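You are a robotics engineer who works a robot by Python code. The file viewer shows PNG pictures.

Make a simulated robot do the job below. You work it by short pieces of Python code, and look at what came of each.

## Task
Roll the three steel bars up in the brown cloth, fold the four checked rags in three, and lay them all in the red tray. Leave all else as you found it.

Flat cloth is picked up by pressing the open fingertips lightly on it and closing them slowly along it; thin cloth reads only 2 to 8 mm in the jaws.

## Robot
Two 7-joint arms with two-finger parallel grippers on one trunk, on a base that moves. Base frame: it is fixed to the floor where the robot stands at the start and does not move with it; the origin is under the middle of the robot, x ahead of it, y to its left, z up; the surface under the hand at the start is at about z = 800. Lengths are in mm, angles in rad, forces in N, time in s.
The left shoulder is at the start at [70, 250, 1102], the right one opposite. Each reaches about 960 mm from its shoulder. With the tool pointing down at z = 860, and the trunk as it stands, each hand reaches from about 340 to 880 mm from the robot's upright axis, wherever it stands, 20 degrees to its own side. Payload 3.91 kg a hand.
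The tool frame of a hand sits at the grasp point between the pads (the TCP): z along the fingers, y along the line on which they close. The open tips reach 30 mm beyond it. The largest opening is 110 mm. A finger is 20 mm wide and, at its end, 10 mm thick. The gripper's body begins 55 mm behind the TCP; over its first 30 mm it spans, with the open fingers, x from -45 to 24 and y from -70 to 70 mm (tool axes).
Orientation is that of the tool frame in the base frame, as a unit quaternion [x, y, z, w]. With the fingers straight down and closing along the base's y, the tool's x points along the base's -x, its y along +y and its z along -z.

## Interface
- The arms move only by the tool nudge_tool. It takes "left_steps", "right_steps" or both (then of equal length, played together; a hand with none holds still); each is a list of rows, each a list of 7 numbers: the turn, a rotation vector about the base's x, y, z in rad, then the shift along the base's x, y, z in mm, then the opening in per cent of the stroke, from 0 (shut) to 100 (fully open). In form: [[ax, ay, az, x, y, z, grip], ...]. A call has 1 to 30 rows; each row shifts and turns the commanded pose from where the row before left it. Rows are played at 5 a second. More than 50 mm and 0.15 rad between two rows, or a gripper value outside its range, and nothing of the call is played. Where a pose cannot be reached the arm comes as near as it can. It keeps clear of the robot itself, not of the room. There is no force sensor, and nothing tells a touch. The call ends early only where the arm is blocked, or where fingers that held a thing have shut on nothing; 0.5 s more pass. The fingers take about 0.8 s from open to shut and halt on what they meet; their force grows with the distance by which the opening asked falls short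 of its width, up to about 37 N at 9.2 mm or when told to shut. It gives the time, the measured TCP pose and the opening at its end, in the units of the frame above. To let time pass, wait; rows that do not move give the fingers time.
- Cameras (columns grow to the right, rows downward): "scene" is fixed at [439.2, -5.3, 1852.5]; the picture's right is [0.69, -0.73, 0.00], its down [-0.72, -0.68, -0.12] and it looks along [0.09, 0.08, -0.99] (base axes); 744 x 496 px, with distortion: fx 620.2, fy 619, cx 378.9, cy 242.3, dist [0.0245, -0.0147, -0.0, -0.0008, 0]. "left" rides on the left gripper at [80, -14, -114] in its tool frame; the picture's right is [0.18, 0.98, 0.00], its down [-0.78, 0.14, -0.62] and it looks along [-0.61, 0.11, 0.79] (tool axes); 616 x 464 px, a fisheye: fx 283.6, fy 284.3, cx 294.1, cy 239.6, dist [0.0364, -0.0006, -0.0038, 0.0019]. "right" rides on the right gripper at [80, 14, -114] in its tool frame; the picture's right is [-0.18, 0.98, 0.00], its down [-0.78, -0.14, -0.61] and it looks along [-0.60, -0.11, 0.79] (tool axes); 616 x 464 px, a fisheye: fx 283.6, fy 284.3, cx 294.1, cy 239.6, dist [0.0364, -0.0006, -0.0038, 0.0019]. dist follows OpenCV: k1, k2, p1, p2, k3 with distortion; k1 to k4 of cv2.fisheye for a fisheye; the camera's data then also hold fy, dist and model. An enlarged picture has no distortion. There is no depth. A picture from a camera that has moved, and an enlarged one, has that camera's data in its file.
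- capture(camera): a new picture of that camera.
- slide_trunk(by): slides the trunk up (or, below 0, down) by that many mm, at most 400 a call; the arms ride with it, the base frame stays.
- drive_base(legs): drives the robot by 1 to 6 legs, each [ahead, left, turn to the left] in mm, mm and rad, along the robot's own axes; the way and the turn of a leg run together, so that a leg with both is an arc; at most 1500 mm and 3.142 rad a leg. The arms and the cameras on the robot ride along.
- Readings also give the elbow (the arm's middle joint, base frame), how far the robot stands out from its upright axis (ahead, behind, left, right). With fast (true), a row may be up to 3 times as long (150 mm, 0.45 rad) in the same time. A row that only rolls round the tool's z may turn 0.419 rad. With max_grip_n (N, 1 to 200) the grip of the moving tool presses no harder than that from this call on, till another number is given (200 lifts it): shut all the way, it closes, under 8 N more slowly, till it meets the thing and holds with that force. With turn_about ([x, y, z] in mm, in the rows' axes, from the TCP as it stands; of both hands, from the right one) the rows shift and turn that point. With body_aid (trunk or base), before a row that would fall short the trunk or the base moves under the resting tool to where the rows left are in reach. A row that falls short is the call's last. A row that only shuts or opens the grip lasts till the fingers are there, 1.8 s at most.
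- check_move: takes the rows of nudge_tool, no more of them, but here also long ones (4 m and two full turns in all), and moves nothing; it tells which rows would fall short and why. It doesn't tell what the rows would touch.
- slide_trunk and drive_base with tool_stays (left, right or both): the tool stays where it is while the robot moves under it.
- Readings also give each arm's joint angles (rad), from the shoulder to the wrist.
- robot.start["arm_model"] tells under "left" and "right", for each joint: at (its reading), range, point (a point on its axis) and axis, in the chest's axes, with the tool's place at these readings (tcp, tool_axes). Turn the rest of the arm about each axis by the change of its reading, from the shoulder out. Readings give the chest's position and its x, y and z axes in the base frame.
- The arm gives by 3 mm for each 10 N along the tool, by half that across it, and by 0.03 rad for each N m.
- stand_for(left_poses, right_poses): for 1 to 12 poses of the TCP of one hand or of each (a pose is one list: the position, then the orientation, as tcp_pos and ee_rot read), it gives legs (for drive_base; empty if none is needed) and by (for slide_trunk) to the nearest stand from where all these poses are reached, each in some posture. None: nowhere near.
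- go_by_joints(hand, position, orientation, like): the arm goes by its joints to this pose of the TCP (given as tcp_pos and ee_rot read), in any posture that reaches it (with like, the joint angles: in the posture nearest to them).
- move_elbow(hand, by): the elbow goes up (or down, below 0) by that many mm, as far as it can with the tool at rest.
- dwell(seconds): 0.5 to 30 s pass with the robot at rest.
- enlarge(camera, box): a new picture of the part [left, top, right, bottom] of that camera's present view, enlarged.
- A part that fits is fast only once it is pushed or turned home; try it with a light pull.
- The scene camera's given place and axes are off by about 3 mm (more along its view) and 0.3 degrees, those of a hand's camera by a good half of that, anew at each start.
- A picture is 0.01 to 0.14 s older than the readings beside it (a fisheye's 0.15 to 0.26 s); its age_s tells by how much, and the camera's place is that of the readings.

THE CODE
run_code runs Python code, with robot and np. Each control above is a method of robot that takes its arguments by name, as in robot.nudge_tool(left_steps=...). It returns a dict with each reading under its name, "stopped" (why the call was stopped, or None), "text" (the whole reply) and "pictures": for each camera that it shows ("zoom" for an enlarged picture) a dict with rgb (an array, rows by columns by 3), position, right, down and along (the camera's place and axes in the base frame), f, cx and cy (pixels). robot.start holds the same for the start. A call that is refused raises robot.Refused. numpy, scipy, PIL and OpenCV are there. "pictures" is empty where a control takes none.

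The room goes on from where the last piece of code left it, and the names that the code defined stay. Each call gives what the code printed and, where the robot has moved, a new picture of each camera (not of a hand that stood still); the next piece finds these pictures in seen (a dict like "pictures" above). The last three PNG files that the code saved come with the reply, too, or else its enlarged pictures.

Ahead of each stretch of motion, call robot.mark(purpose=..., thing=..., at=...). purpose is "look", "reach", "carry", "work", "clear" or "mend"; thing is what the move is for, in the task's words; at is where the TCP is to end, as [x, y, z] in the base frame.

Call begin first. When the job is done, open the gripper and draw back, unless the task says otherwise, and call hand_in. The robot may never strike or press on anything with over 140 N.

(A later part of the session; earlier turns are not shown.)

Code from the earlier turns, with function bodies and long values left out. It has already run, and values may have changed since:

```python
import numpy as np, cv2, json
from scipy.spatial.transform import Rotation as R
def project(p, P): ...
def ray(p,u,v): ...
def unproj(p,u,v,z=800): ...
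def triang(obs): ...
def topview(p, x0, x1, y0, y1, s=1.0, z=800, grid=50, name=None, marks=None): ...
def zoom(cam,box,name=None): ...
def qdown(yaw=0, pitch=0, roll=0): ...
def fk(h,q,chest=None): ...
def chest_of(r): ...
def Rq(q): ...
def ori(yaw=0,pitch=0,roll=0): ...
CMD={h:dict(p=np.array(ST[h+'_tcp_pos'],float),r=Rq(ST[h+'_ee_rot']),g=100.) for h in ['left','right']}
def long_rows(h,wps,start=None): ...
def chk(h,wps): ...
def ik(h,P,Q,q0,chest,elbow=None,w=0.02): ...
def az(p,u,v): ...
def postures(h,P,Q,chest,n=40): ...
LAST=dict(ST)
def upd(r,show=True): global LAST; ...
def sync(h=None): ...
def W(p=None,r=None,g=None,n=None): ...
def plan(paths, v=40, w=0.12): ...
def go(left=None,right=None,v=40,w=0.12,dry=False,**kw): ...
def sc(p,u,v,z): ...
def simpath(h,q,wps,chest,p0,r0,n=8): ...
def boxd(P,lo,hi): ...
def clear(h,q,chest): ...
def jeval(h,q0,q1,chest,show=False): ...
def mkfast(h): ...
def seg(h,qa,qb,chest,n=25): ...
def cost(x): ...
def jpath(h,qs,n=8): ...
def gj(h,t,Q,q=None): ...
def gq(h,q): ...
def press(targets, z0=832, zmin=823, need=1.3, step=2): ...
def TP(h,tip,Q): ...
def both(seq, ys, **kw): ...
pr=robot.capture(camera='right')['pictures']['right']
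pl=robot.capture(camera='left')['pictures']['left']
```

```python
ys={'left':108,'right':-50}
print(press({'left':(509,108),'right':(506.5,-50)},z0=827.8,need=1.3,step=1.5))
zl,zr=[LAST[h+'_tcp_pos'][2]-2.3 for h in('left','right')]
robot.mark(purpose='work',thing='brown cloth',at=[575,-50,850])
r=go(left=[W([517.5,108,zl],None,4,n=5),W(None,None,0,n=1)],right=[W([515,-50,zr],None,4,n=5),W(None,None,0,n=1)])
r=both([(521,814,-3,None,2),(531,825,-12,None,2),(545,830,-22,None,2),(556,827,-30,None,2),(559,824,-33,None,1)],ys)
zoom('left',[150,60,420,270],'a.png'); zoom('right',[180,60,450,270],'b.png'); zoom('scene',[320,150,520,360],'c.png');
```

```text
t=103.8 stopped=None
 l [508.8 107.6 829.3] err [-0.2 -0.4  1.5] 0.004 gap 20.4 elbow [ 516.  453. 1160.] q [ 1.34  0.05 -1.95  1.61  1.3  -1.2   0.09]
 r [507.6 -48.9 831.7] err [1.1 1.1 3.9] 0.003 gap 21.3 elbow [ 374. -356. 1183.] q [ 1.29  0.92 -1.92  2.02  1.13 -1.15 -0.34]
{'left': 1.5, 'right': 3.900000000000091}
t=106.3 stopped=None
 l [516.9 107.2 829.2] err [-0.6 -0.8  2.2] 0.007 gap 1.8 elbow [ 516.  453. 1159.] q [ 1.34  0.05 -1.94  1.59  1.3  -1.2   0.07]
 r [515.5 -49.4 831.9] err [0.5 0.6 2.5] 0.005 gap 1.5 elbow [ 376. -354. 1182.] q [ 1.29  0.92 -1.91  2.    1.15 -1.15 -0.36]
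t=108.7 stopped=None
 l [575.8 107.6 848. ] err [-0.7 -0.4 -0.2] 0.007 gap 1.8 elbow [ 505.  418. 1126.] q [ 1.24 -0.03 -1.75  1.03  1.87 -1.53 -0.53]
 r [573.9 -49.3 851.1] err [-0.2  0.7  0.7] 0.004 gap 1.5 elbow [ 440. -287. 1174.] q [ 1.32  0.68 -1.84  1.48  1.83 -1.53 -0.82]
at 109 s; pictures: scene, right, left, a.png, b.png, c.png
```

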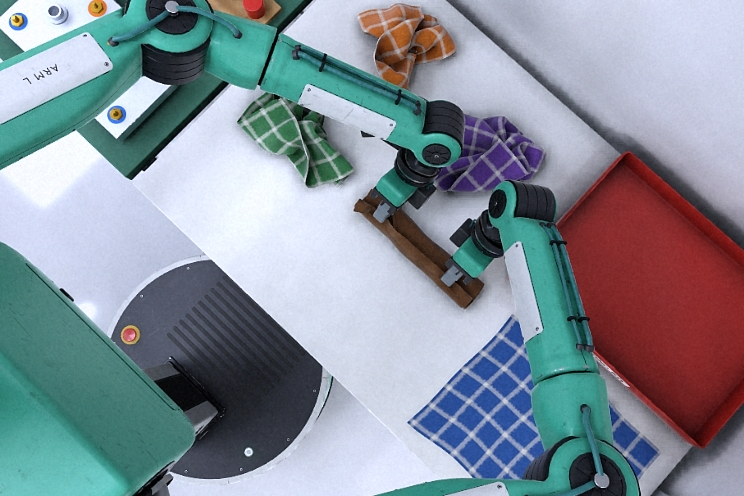

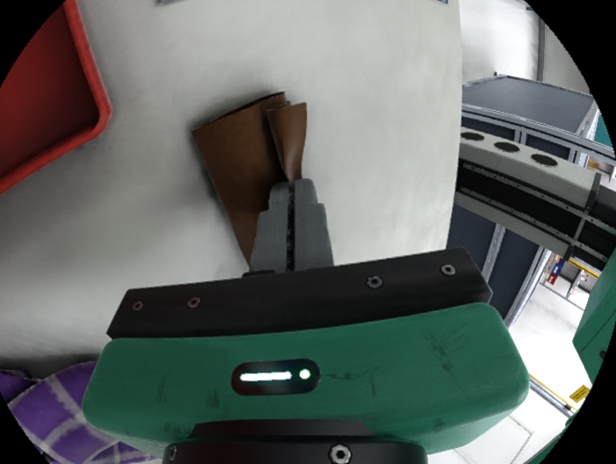

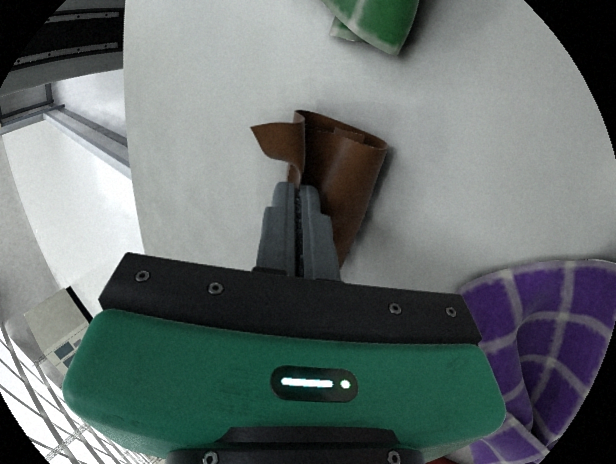

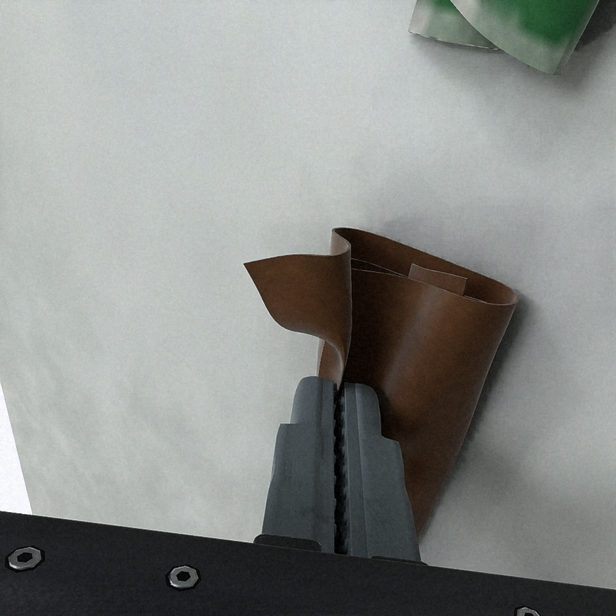

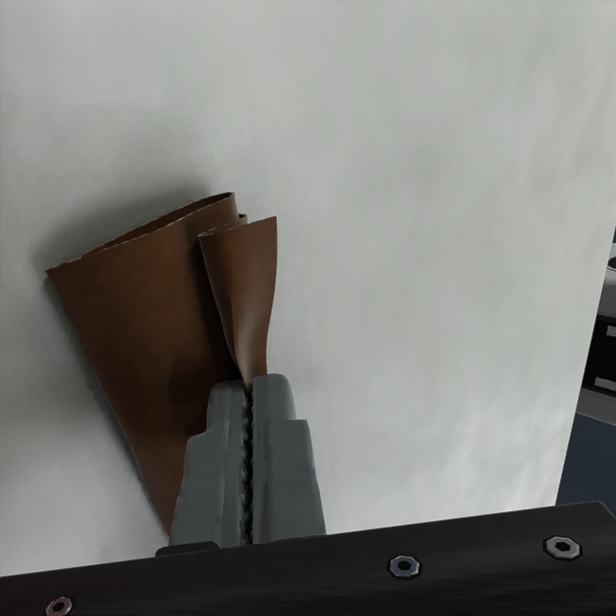

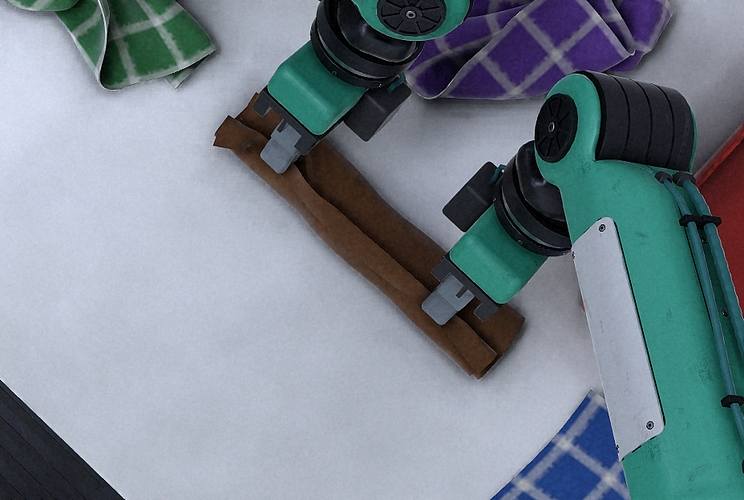

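```python
r=both([(563,822,-30,None,1),(566,822,-27,13,1),(578,820,-15,13,3),(603,820,-3,13,4),(610,845,0,24,2)],ys)
robot.mark(purpose='reach',thing='roll',at=[565,24,834])
r=go(right=[W([590,-10,878],ori(90),45,n=2),W([565,24,868],None,62,n=2)],left=[W([600,170,895],ori(-90),24,n=2),W([560,230,905],n=2)])
pr=robot.capture(camera='right')['pictures']['right']
topview(pr,500,640,-130,130,4,z=815,grid=20,name='a.png'); zoom('scene',[320,150,520,360],'c.png'); zoom('left',[180,150,400,300],'b.png');
```

```text
t=111.6 stopped=None
 l [611.2 107.8 873.5] err [ 0.  -0.2 -0.5] 0.003 gap 24.3 elbow [ 523.  448. 1193.] q [ 1.42  0.04 -1.89  1.39  1.47 -1.22 -0.18]
 r [608.8 -49.  876.8] err [0.  1.  0.6] 0.002 gap 23.7 elbow [ 408. -331. 1206.] q [ 1.4   0.83 -1.85  1.79  1.36 -1.2  -0.55]
t=113.1 stopped=None
 l [560.2 229.2 905. ] err [ 0.2 -0.8  0. ] 0.005 gap 24.3 elbow [ 508.  576. 1226.] q [ 1.5   0.36 -1.92  1.82  1.4  -1.22 -0.08]
 r [565.3  25.  868.9] err [0.3 1.  0.9] 0.001 gap 61.8 elbow [ 436. -297. 1193.] q [ 1.38  0.72 -1.87  1.9   1.27 -1.22 -0.31]
at 113 s; pictures: scene, right, left, a.png, c.png, b.png
```

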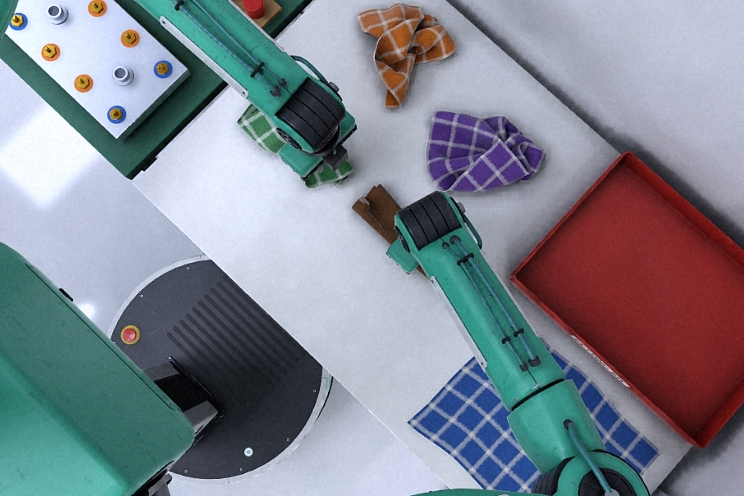

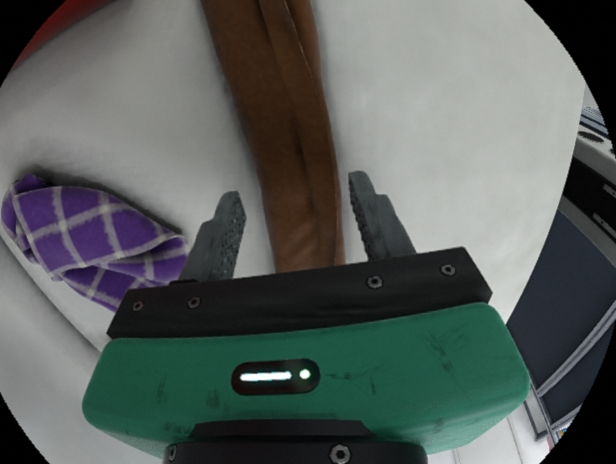

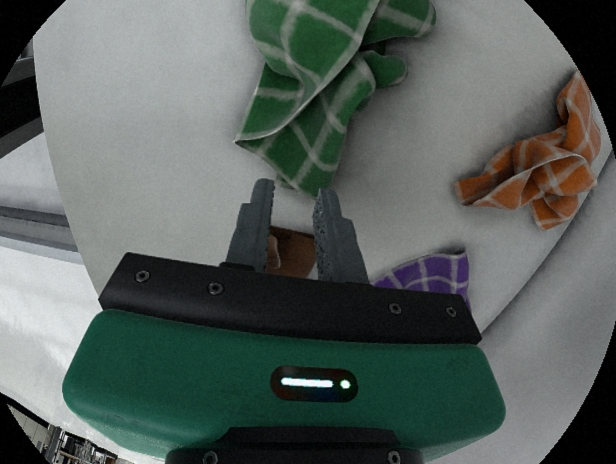

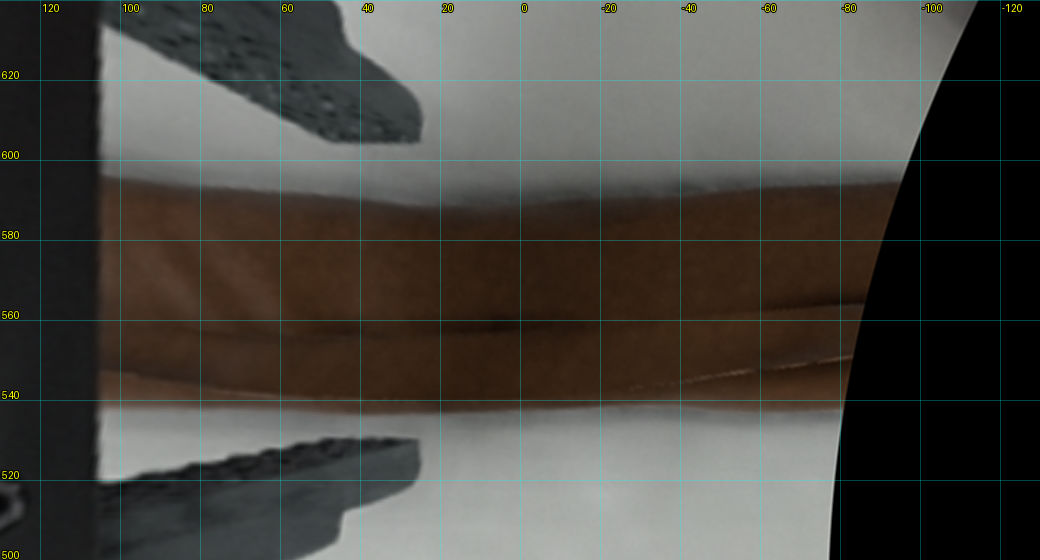

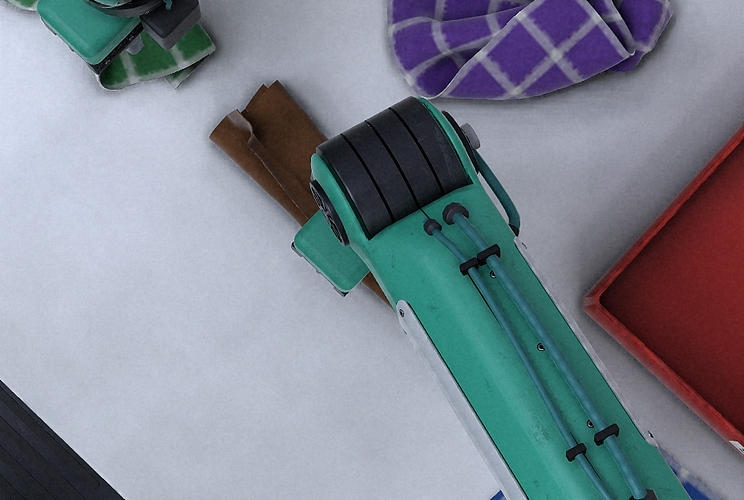

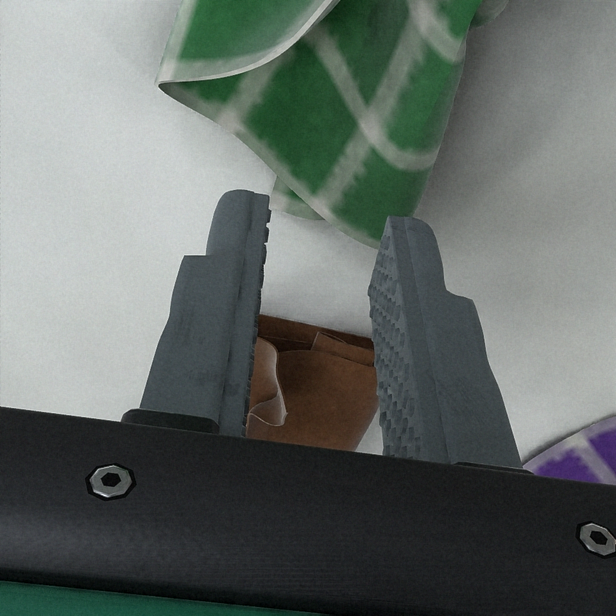

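```python
ch=chest_of(LAST); q=np.array(LAST['right_joint angles'])
Qg=ori(90,0,-22); Qp=R.from_rotvec([0,0,np.pi/2])*Qg
print(Qp.apply([0,0,1]).round(2),Qp.apply([1,0,0]).round(2))
def TIP(tip,Q): return np.array(tip,float)-Q.apply([0,0,30])
def worst(h,P,Q,q0,chest):
    out=[]
    for el in ([0,-400,0],[0,-300,300],[0,-300,-150]):
        sh=fk(h,q0,chest)[2][1]; q,e,a,E=ik(h,np.array(P,float),Q,q0,chest,(sh+P)/2+[0,0,100]+el,w=0.05)
        out.append((E.round(),round(e,1),round(clear(h,q,chest)[1])))
    return out
print(worst('right',TIP([777,-452,810],Qp),Qp,q,ch))
print(chk('right',[(TIP([563,25,807],Qg),Qg),(TIP([600,-50,890],Qg),Qg),(TIP([720,-300,900],R.from_rotvec([0,0,1.0])*Qg),R.from_rotvec([0,0,1.0])*Qg),(TIP([777,-452,880],Qp),Qp),(TIP([777,-452,808],Qp),Qp)])['text'])
```

```text
[ 0.37 -0.   -0.93] [ 0.93 -0.    0.37]
[(array([ 349., -380., 1189.]), np.float64(25.9), 71), (array([ 352., -380., 1194.]), np.float64(26.0), 72), (array([ 348., -380., 1186.]), np.float64(25.8), 71)]
right hand would fall short: row 4, 5 (row 4: joint 7 at its end (1 is at the shoulder); short by 33.0 mm and 0.105 rad; another posture of the arm reaches the last pose; with body_aid the robot looks for a place from which the rows are in reach)
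at 113 s; pictures: scene
```

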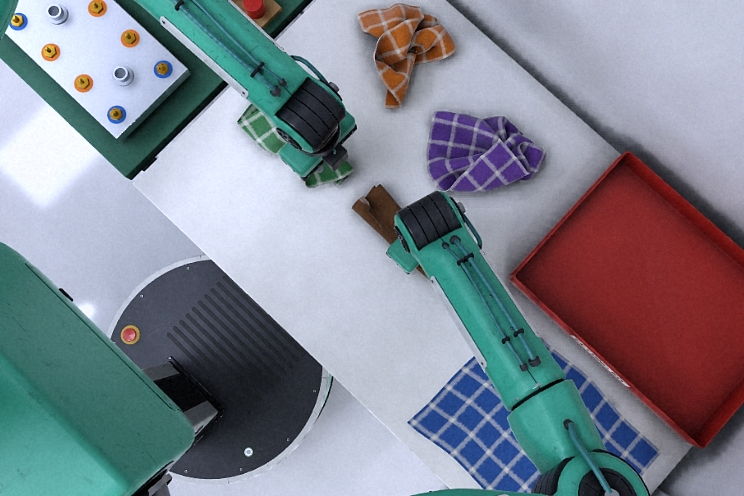

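```python
def Rz(d): return R.from_rotvec([0,0,np.radians(d)])
Qg=ori(90,0,20); Qp=Rz(-90)*Qg
print(Qp.apply([0,0,1]).round(2),Qp.apply([1,0,0]).round(2))
print(worst('right',TIP([777,-450,810],Qp),Qp,q,ch))
print(chk('right',[(TIP([563,25,807],Qg),Qg),(TIP([600,-50,890],Qg),Qg),(TIP([720,-300,900],Rz(-55)*Qg),Rz(-55)*Qg),(TIP([777,-450,880],Qp),Qp),(TIP([777,-450,808],Qp),Qp)])['text'])
for P in ([660,-200,890],[720,-300,900],[750,-380,890]): print(worst('right',TIP(P,Rz(-55)*Qg),Rz(-55)*Qg,q,ch))
```

```text
[ 0.34  0.   -0.94] [-0.94  0.   -0.34]
[(array([ 374., -355., 1164.]), np.float64(0.6), 61), (array([ 418., -329., 1224.]), np.float64(1.2), 76), (array([ 357., -343., 1102.]), np.float64(0.2), 63)]
every row is in reach
[(array([ 294., -415., 1218.]), np.float64(0.1), 141), (array([ 344., -384., 1326.]), np.float64(0.2), 143), (array([ 258., -387., 1079.]), np.float64(0.3), 165)]
[(array([ 311., -407., 1219.]), np.float64(0.1), 94), (array([ 357., -377., 1319.]), np.float64(0.2), 107), (array([ 290., -380., 1094.]), np.float64(0.2), 110)]
[(array([ 336., -392., 1209.]), np.float64(0.1), 59), (array([ 380., -363., 1295.]), np.float64(0.4), 72), (array([ 322., -370., 1108.]), np.float64(0.1), 67)]
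at 113 s; pictures: scene
```

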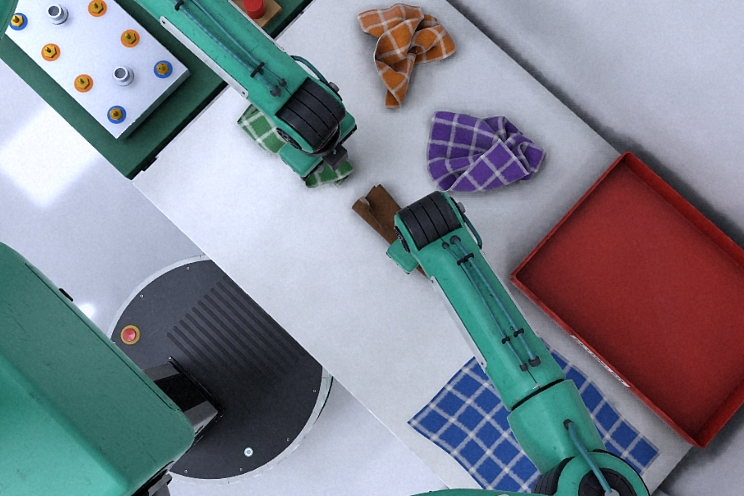

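```python
r=go(right=[W(TIP([564,25,825],Qg),Qg,64,n=3),W(TIP([564,25,806],Qg),n=2)])
r=go(right=[W(None,None,0,n=1)],max_grip_n=25)
assert 34<LAST['right_finger_gap']<52
robot.mark(purpose='carry',thing='roll',at=[767,-448,838])
r=go(right=[W(TIP([568,18,860],Qg),n=3),W(TIP([630,-100,890],Qg),Rz(-18)*Qg),W(TIP([735,-310,892],Rz(-62)*Qg),Rz(-62)*Qg),W(TIP([777,-446,875],Qp),Qp)],v=32)
pr=robot.capture(camera='right')['pictures']['right']
topview(pr,600,960,-560,-330,2.5,z=842,grid=20,name='a.png'); zoom('scene',[560,220,744,470],'c.png');
```

```text
t=114.5 stopped=None
 l [560.  229.4 904.9] err [ 0.  -0.6 -0.1] 0.004 gap 24.3 elbow [ 508.  575. 1226.] q [ 1.5   0.36 -1.92  1.81  1.4  -1.22 -0.08]
 r [563.9  15.5 835.2] err [-0.1  0.8  1. ] 0.002 gap 64.8 elbow [ 387. -340. 1166.] q [ 1.24  0.86 -1.81  1.86  1.4  -0.87 -0.59]
t=115.9 stopped=None
 l [559.9 229.4 905.1] err [-0.1 -0.6  0.1] 0.004 gap 24.3 elbow [ 508.  575. 1226.] q [ 1.5   0.36 -1.92  1.81  1.4  -1.22 -0.08]
 r [564.3  15.5 835.4] err [0.3 0.8 1.2] 0.003 gap 38.4 elbow [ 387. -340. 1166.] q [ 1.24  0.87 -1.81  1.85  1.41 -0.87 -0.59]
t=120.1 stopped=stopped in row 19 (right hand): the held thing left the tool; the commanded pose is now the measured one
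 l [560.2 229.5 904.2] err [ 0.2 -0.5 -0.8] 0.004 gap 24.3 elbow [ 508.  576. 1226.] q [ 1.5   0.36 -1.92  1.82  1.4  -1.22 -0.08]
 r [ 748.6 -379.7  913.4] err [-18.1  66.3  10.2] 0.243 gap 12.9 elbow [ 328. -393. 1209.] q [ 1.33  1.08 -1.65  1.13  1.68 -0.92 -0.23]
clock: 120.1
left_tcp_pos: [560.2, 229.5, 904.2]
left_ee_rot: [0.708, 0.706, -0.001, 0.001]
left_finger_gap: 24.3
left_joint angles: [1.501, 0.363, -1.922, 1.815, 1.405, -1.218, -0.08]
left_elbow: [508.0, 576.0, 1225.9]
right_tcp_pos: [748.6, -379.7, 913.4]
right_ee_rot: [-0.119, 0.978, 0.024, 0.172]
right_finger_gap: 12.9
right_joint angles: [1.333, 1.084, -1.651, 1.134, 1.681, -0.916, -0.232]
right_elbow: [327.9, -393.0, 1208.8]
right joints allow a turn about the tool's z of: [3.142, -2.618]
trunk travel left (down, up): [-694.0, 246.0]
robot x, y, heading: [58.0, 201.0, 0.005]
stands out: [710.0, 290.0, 440.0, 670.0]
chest position: [64.5, 198.7, 1258.6]
chest axes: [[1.0, 0.0009, -0.0046], [-0.0009, 1.0, 0.0019], [0.0046, -0.0019, 1.0]]
stopped in row 19 (right hand): the held thing left the tool; the commanded pose is now the measured one
Traceback (most recent call last):
  File "code47", line 6, in <module>
    r=go(right=[W(TIP([568,18,860],Qg),n=3),W(TIP([630,-100,890],Qg),Rz(-18)*Qg),W(TIP([735,-310,892],Rz(-62)*Qg),Rz(-62)*Qg),W(TIP([777,-446,875],Qp),Qp)],v=32)
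  File "code11", line 62, in go
    if r['stopped']: print(r['text']); raise RuntimeError('stopped')
                                       ^^^^^^^^^^^^^^^^^^^^^^^^^^^^^
RuntimeError: stopped
at 120 s; pictures: scene, right
```

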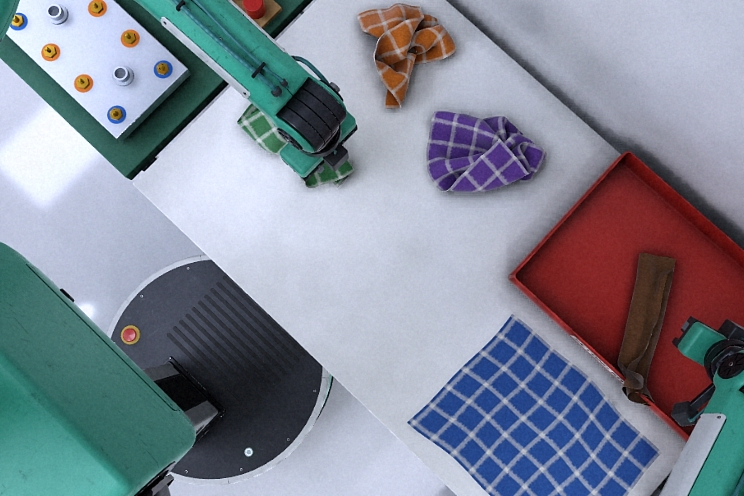

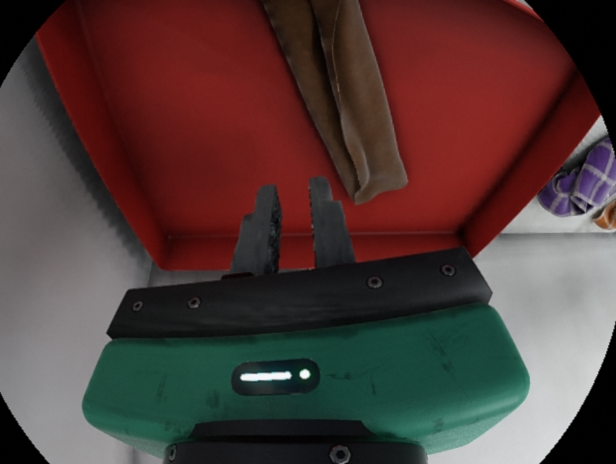

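```python
sync('right'); CMD['right']['g']=0
zs=zoom('scene',[590,235,720,420],'a.png'); zr=zoom('right',[200,0,460,220],'b.png')
topview(zs,580,900,-480,-160,3,z=815,grid=20,name='c.png');
```

```text
at 120 s; pictures: a.png, b.png, c.png
```

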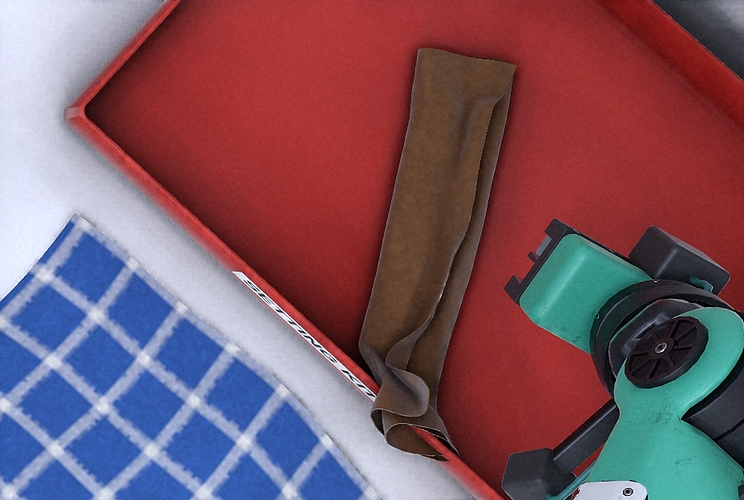

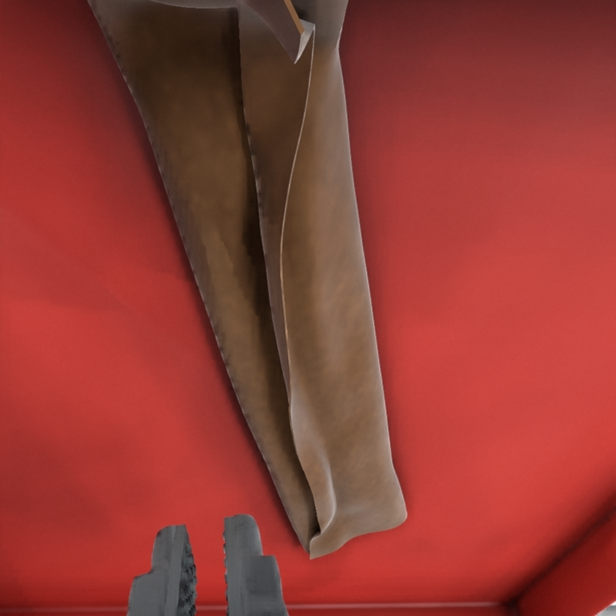

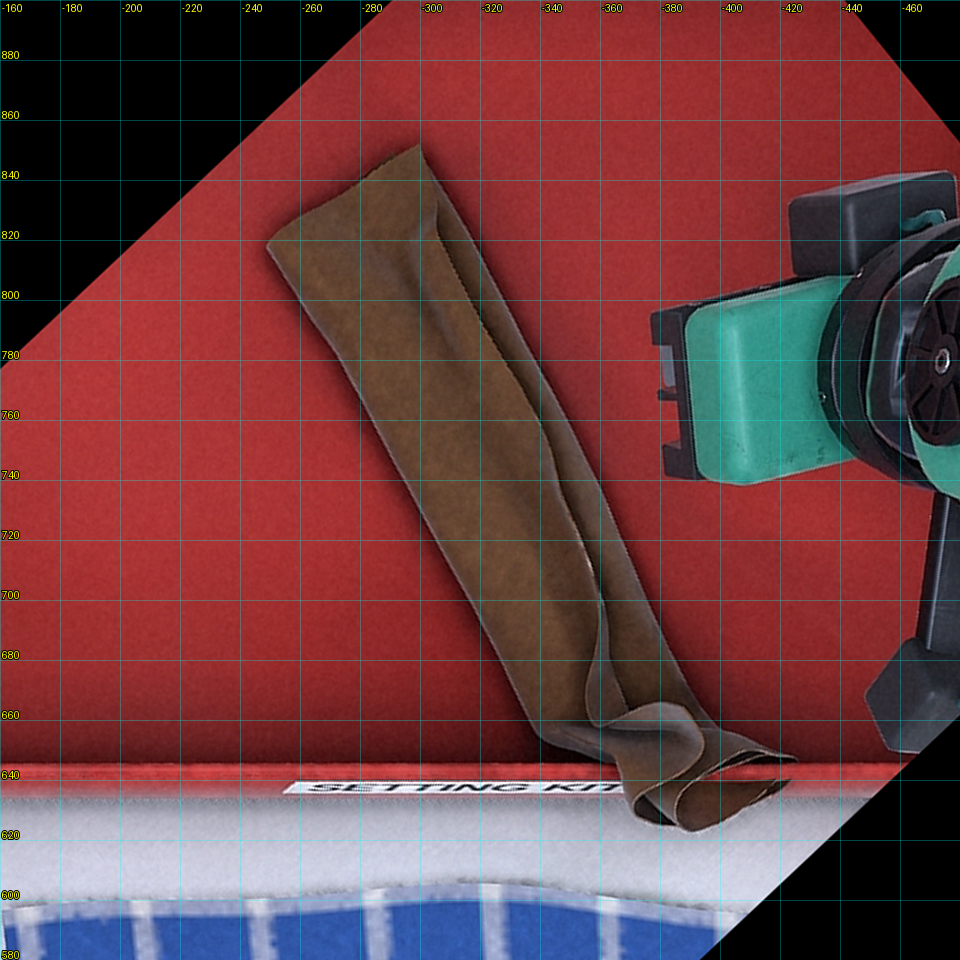

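```python
robot.mark(purpose='mend',thing='roll',at=[715,-335,836])
r=go(right=[W([716,-335,885],ori(27),76)],max_grip_n=200)
r=robot.drive_base(legs=[[42,-60,0]],tool_stays='right'); upd(r); print(r['robot x, y, heading'],r['chest position']); sync()
pr=robot.capture(camera='right')['pictures']['right']
topview(pr,600,900,-480,-200,3.2,z=815,grid=20,name='a.png');
```

```text
t=121.7 stopped=None
 l [560.  229.9 904.4] err [ 0.  -0.1 -0.6] 0.004 gap 24.3 elbow [ 508.  576. 1226.] q [ 1.5   0.36 -1.92  1.82  1.4  -1.22 -0.08]
 r [ 716.7 -334.5  885.8] err [0.7 0.5 0.8] 0.004 gap 75.6 elbow [ 365. -368. 1206.] q [ 1.36  0.97 -1.73  1.13  1.6  -1.22 -0.31]
t=123.7 stopped=None
 l [602.1 170.  904.9] err [ 42.1 -60.   -0.1] 0.003 gap 24.3 elbow [ 550.  517. 1226.] q [ 1.5   0.36 -1.92  1.82  1.4  -1.22 -0.08]
 r [ 716.6 -334.1  886. ] err [0.6 0.9 1. ] 0.005 gap 75.6 elbow [ 386. -444. 1215.] q [ 1.38  1.04 -1.77  1.42  1.52 -1.19 -0.08]
[98.7, 143.8, 0.002] [106.8, 139.2, 1259.5]
at 124 s; pictures: scene, right, left, a.png
```

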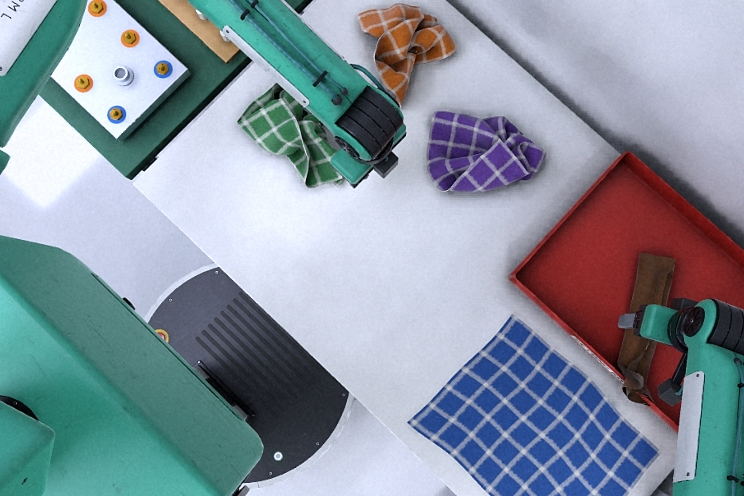

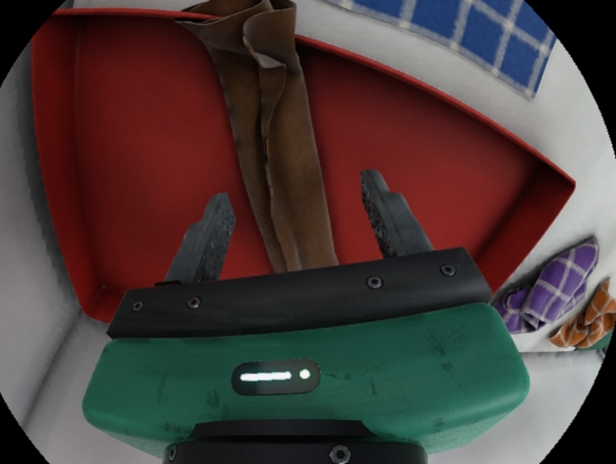

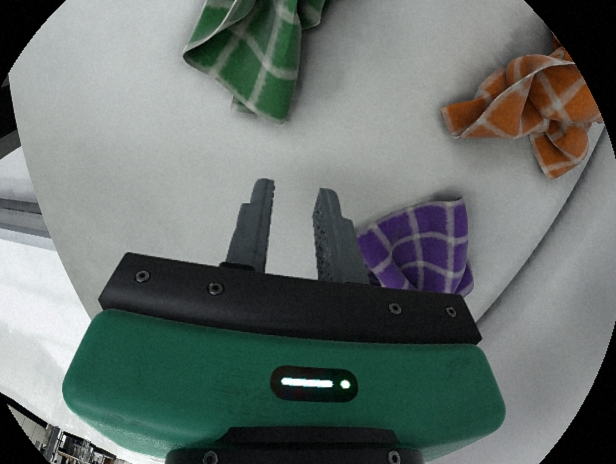

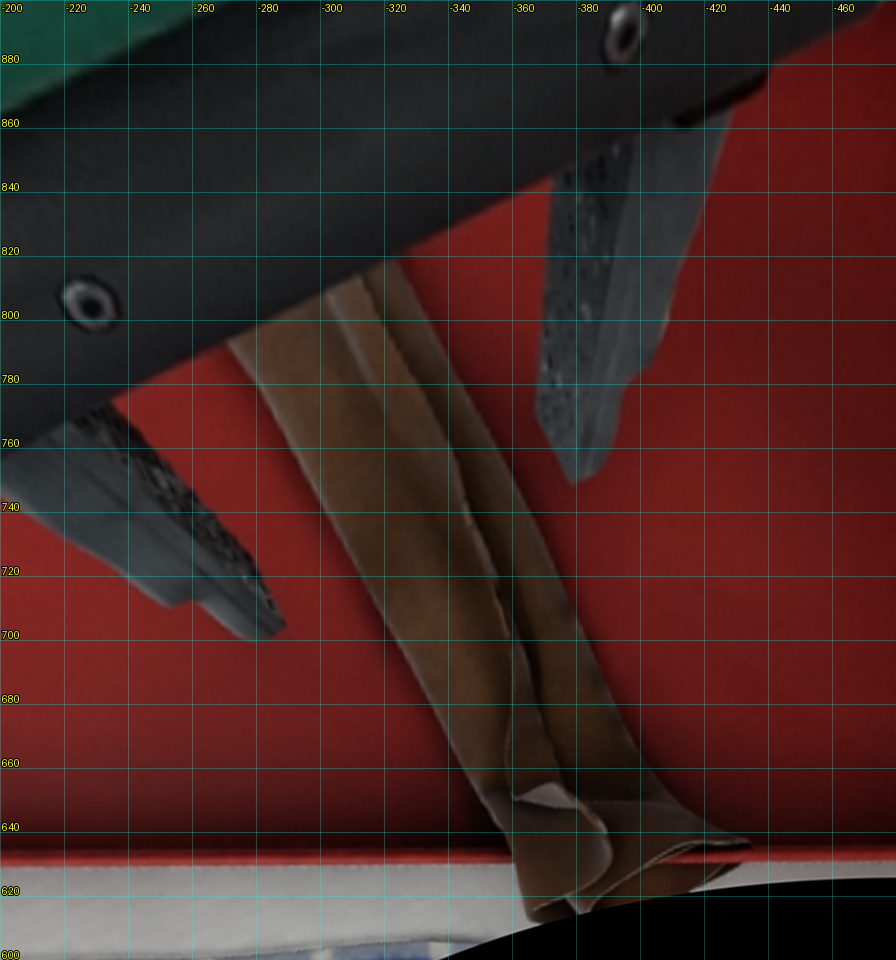

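```python
r=go(right=[W([717,-345,850],ori(27.5),70,n=2),W([717,-345,834],n=2)])
zc=LAST['right_tcp_pos'][2]
```

```text
t=125.0 stopped=None
 l [602.4 170.4 904.6] err [ 0.3  0.4 -0.3] 0.002 gap 24.3 elbow [ 550.  517. 1226.] q [ 1.5   0.36 -1.92  1.81  1.4  -1.22 -0.08]
 r [ 717.1 -344.6  834. ] err [0.1 0.4 0. ] 0.003 gap 69.6 elbow [ 393. -435. 1192.] q [ 1.29  1.   -1.77  1.32  1.52 -1.11 -0.14]
at 125 s; pictures: scene, right
```

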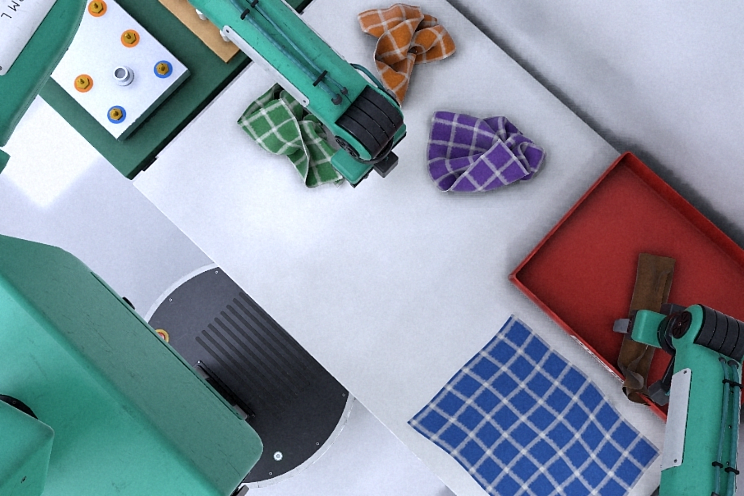

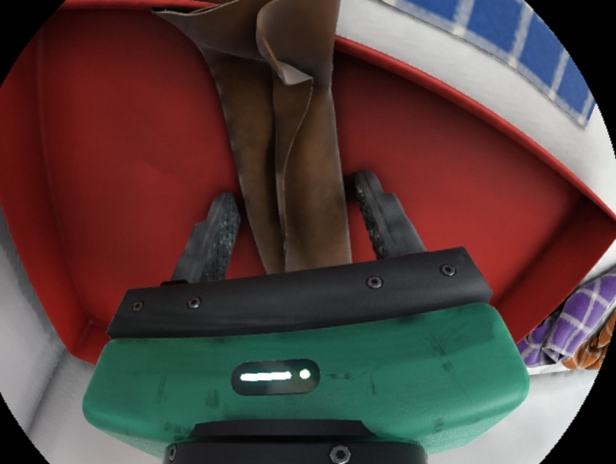

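```python
r=go(right=[W([717,-345,833],None,42,n=3),W(None,None,0,n=1)])
assert 30<LAST['right_finger_gap']<54
r=go(right=[W([722,-343,841],n=2),W([765,-345,842],ori(22),n=3),W([778,-405,842],ori(6),n=4),W([779,-448,840],ori(0),n=3)])
pr=robot.capture(camera='right')['pictures']['right']
topview(pr,600,900,-540,-340,3.2,z=810,grid=20,name='a.png');
```

```text
t=127.3 stopped=None
 l [602.3 170.4 904.6] err [ 0.2  0.4 -0.3] 0.002 gap 24.3 elbow [ 550.  516. 1226.] q [ 1.5   0.36 -1.92  1.81  1.4  -1.22 -0.08]
 r [ 717.5 -344.4  834. ] err [0.5 0.6 1. ] 0.004 gap 36.9 elbow [ 394. -434. 1191.] q [ 1.29  1.   -1.77  1.31  1.52 -1.11 -0.14]
t=130.3 stopped=None
 l [601.7 170.3 905. ] err [-0.4  0.3  0.1] 0.003 gap 24.3 elbow [ 550.  516. 1226.] q [ 1.5   0.36 -1.92  1.81  1.4  -1.22 -0.08]
 r [ 774.5 -447.2  840.8] err [-4.5  0.8  0.8] 0.022 gap 35.7 elbow [ 437. -396. 1175.] q [ 1.27  0.85 -1.72  0.77  1.71 -1.19 -0.1 ]
at 130 s; pictures: scene, right, a.png
```

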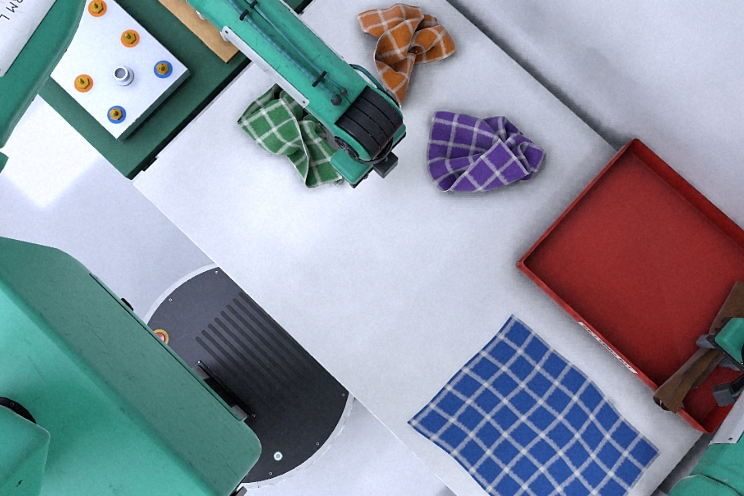

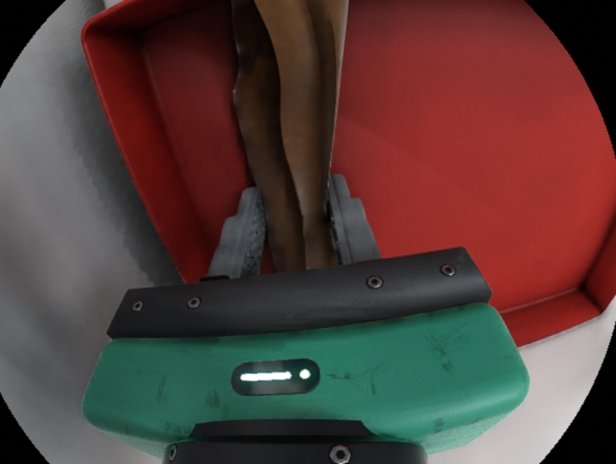

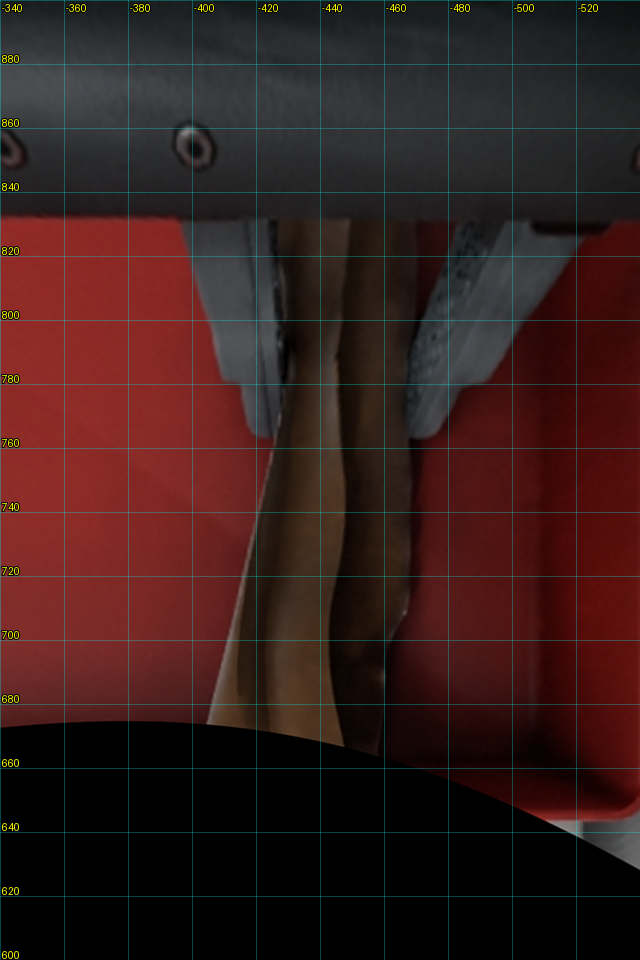

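```python
zs=zoom('scene',[630,350,730,440],'a.png'); zr=zoom('right',[180,0,400,120],'b.png'); zs2=zoom('scene',[500,120,744,450])
topview(zs2,580,980,-560,-80,2,z=842,grid=20,name='c.png');
```

```text
at 130 s; pictures: a.png, b.png, c.png
```

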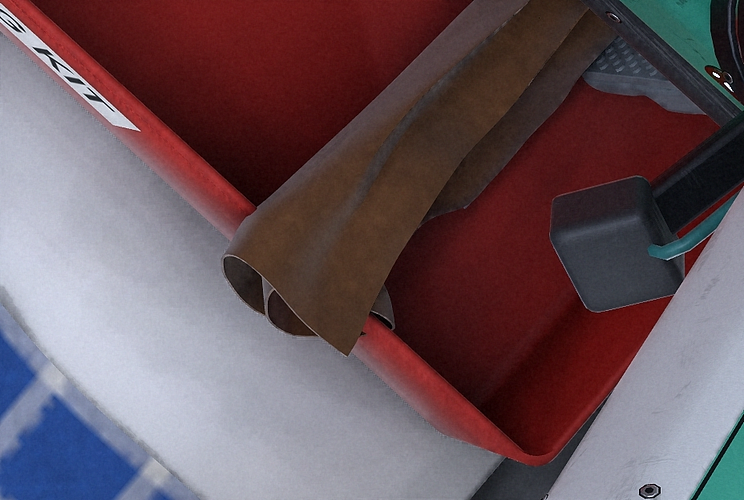

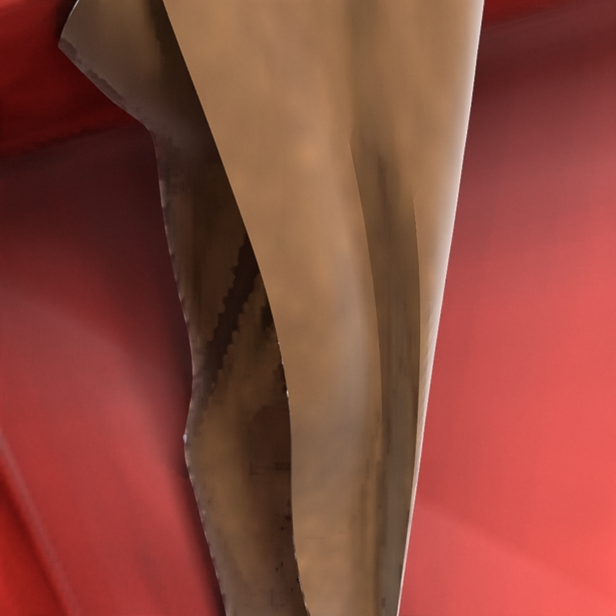

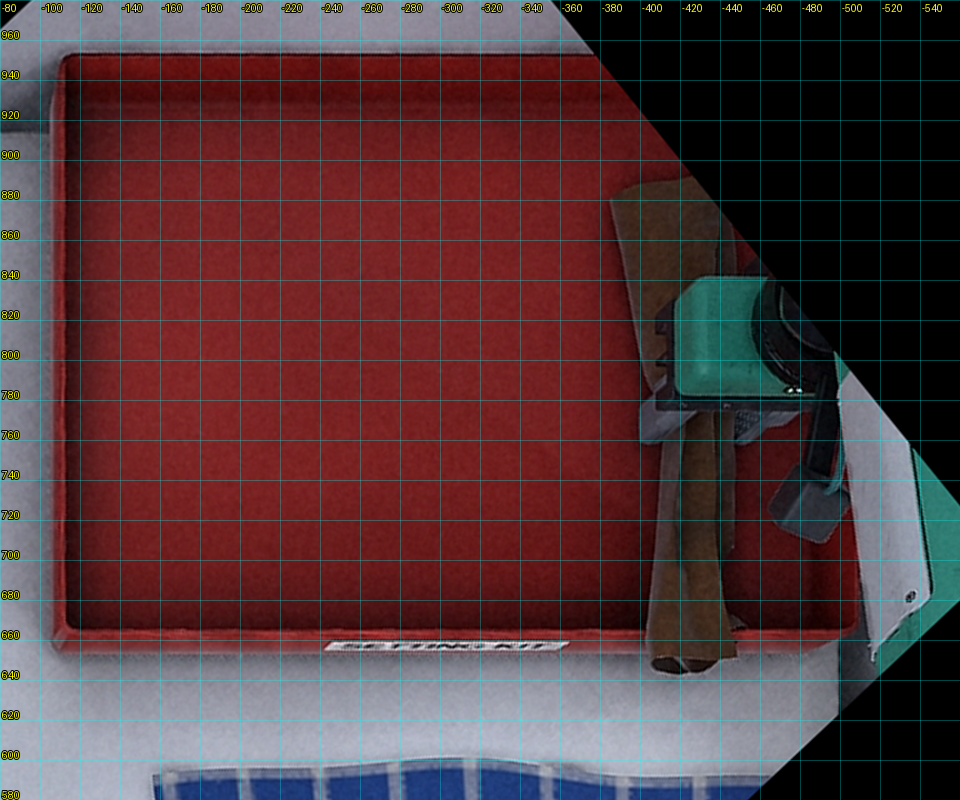

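```python
r=go(right=[W([766,-446,845],n=2),W([761,-443,868],n=3),W([758,-441,890],n=3)])
zs=zoom('scene',[630,350,730,440],'a.png'); zr=zoom('right',[180,0,400,120],'b.png')
```

```text
t=132.2 stopped=None
 l [602.4 170.3 904.6] err [ 0.3  0.3 -0.3] 0.002 gap 24.3 elbow [ 550.  517. 1226.] q [ 1.5   0.36 -1.92  1.82  1.4  -1.22 -0.08]
 r [ 758.2 -441.1  889.3] err [ 0.2 -0.1 -0.7] 0.006 gap 35.4 elbow [ 404. -430. 1204.] q [ 1.35  0.98 -1.7   1.02  1.64 -1.23  0.03]
at 133 s; pictures: scene, right, a.png, b.png
```

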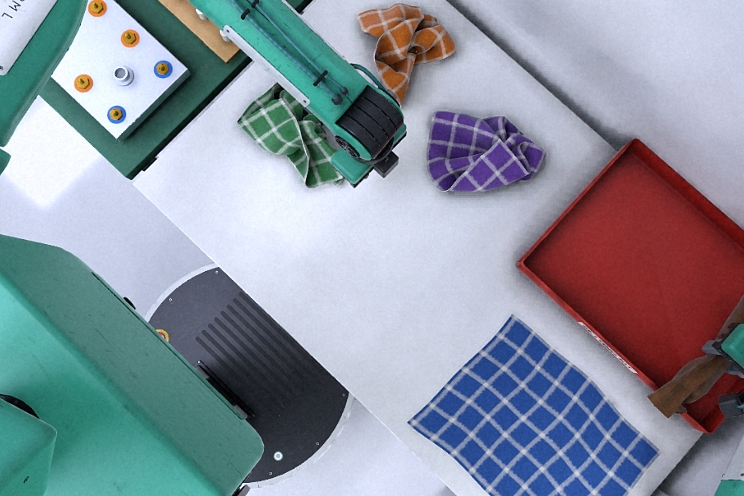

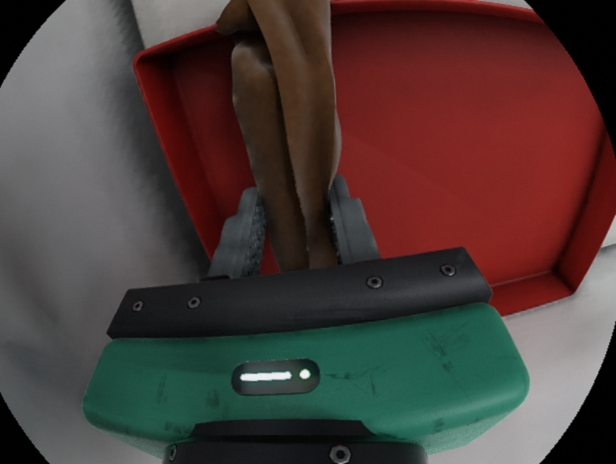

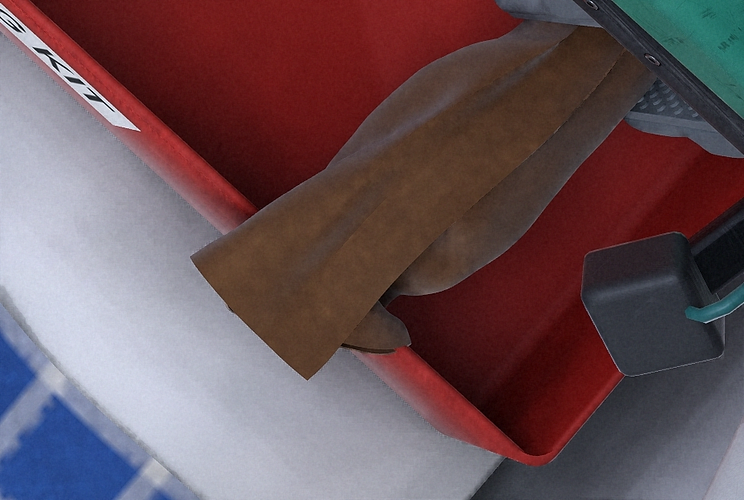

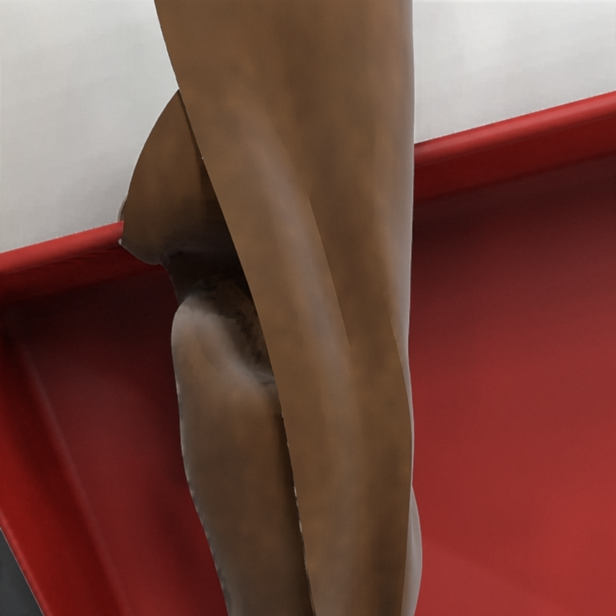

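```python
r=go(right=[W([760,-441,915],n=3)])
zs=zoom('scene',[630,350,730,440],'a.png'); zr=zoom('right',[180,0,400,120],'b.png'); zl=zoom('left',[380,150,616,400],'c.png')
```

```text
t=137.7 stopped=None
 l [602.5 170.2 904.5] err [ 0.4  0.2 -0.4] 0.002 gap 24.3 elbow [ 550.  517. 1226.] q [ 1.5   0.36 -1.92  1.82  1.4  -1.22 -0.08]
 r [ 760.  -440.2  915.4] err [0.  0.8 0.4] 0.006 gap 35.4 elbow [ 401. -434. 1218.] q [ 1.4   1.   -1.73  1.05  1.64 -1.27  0.04]
at 138 s; pictures: scene, right, a.png, b.png, c.png
```

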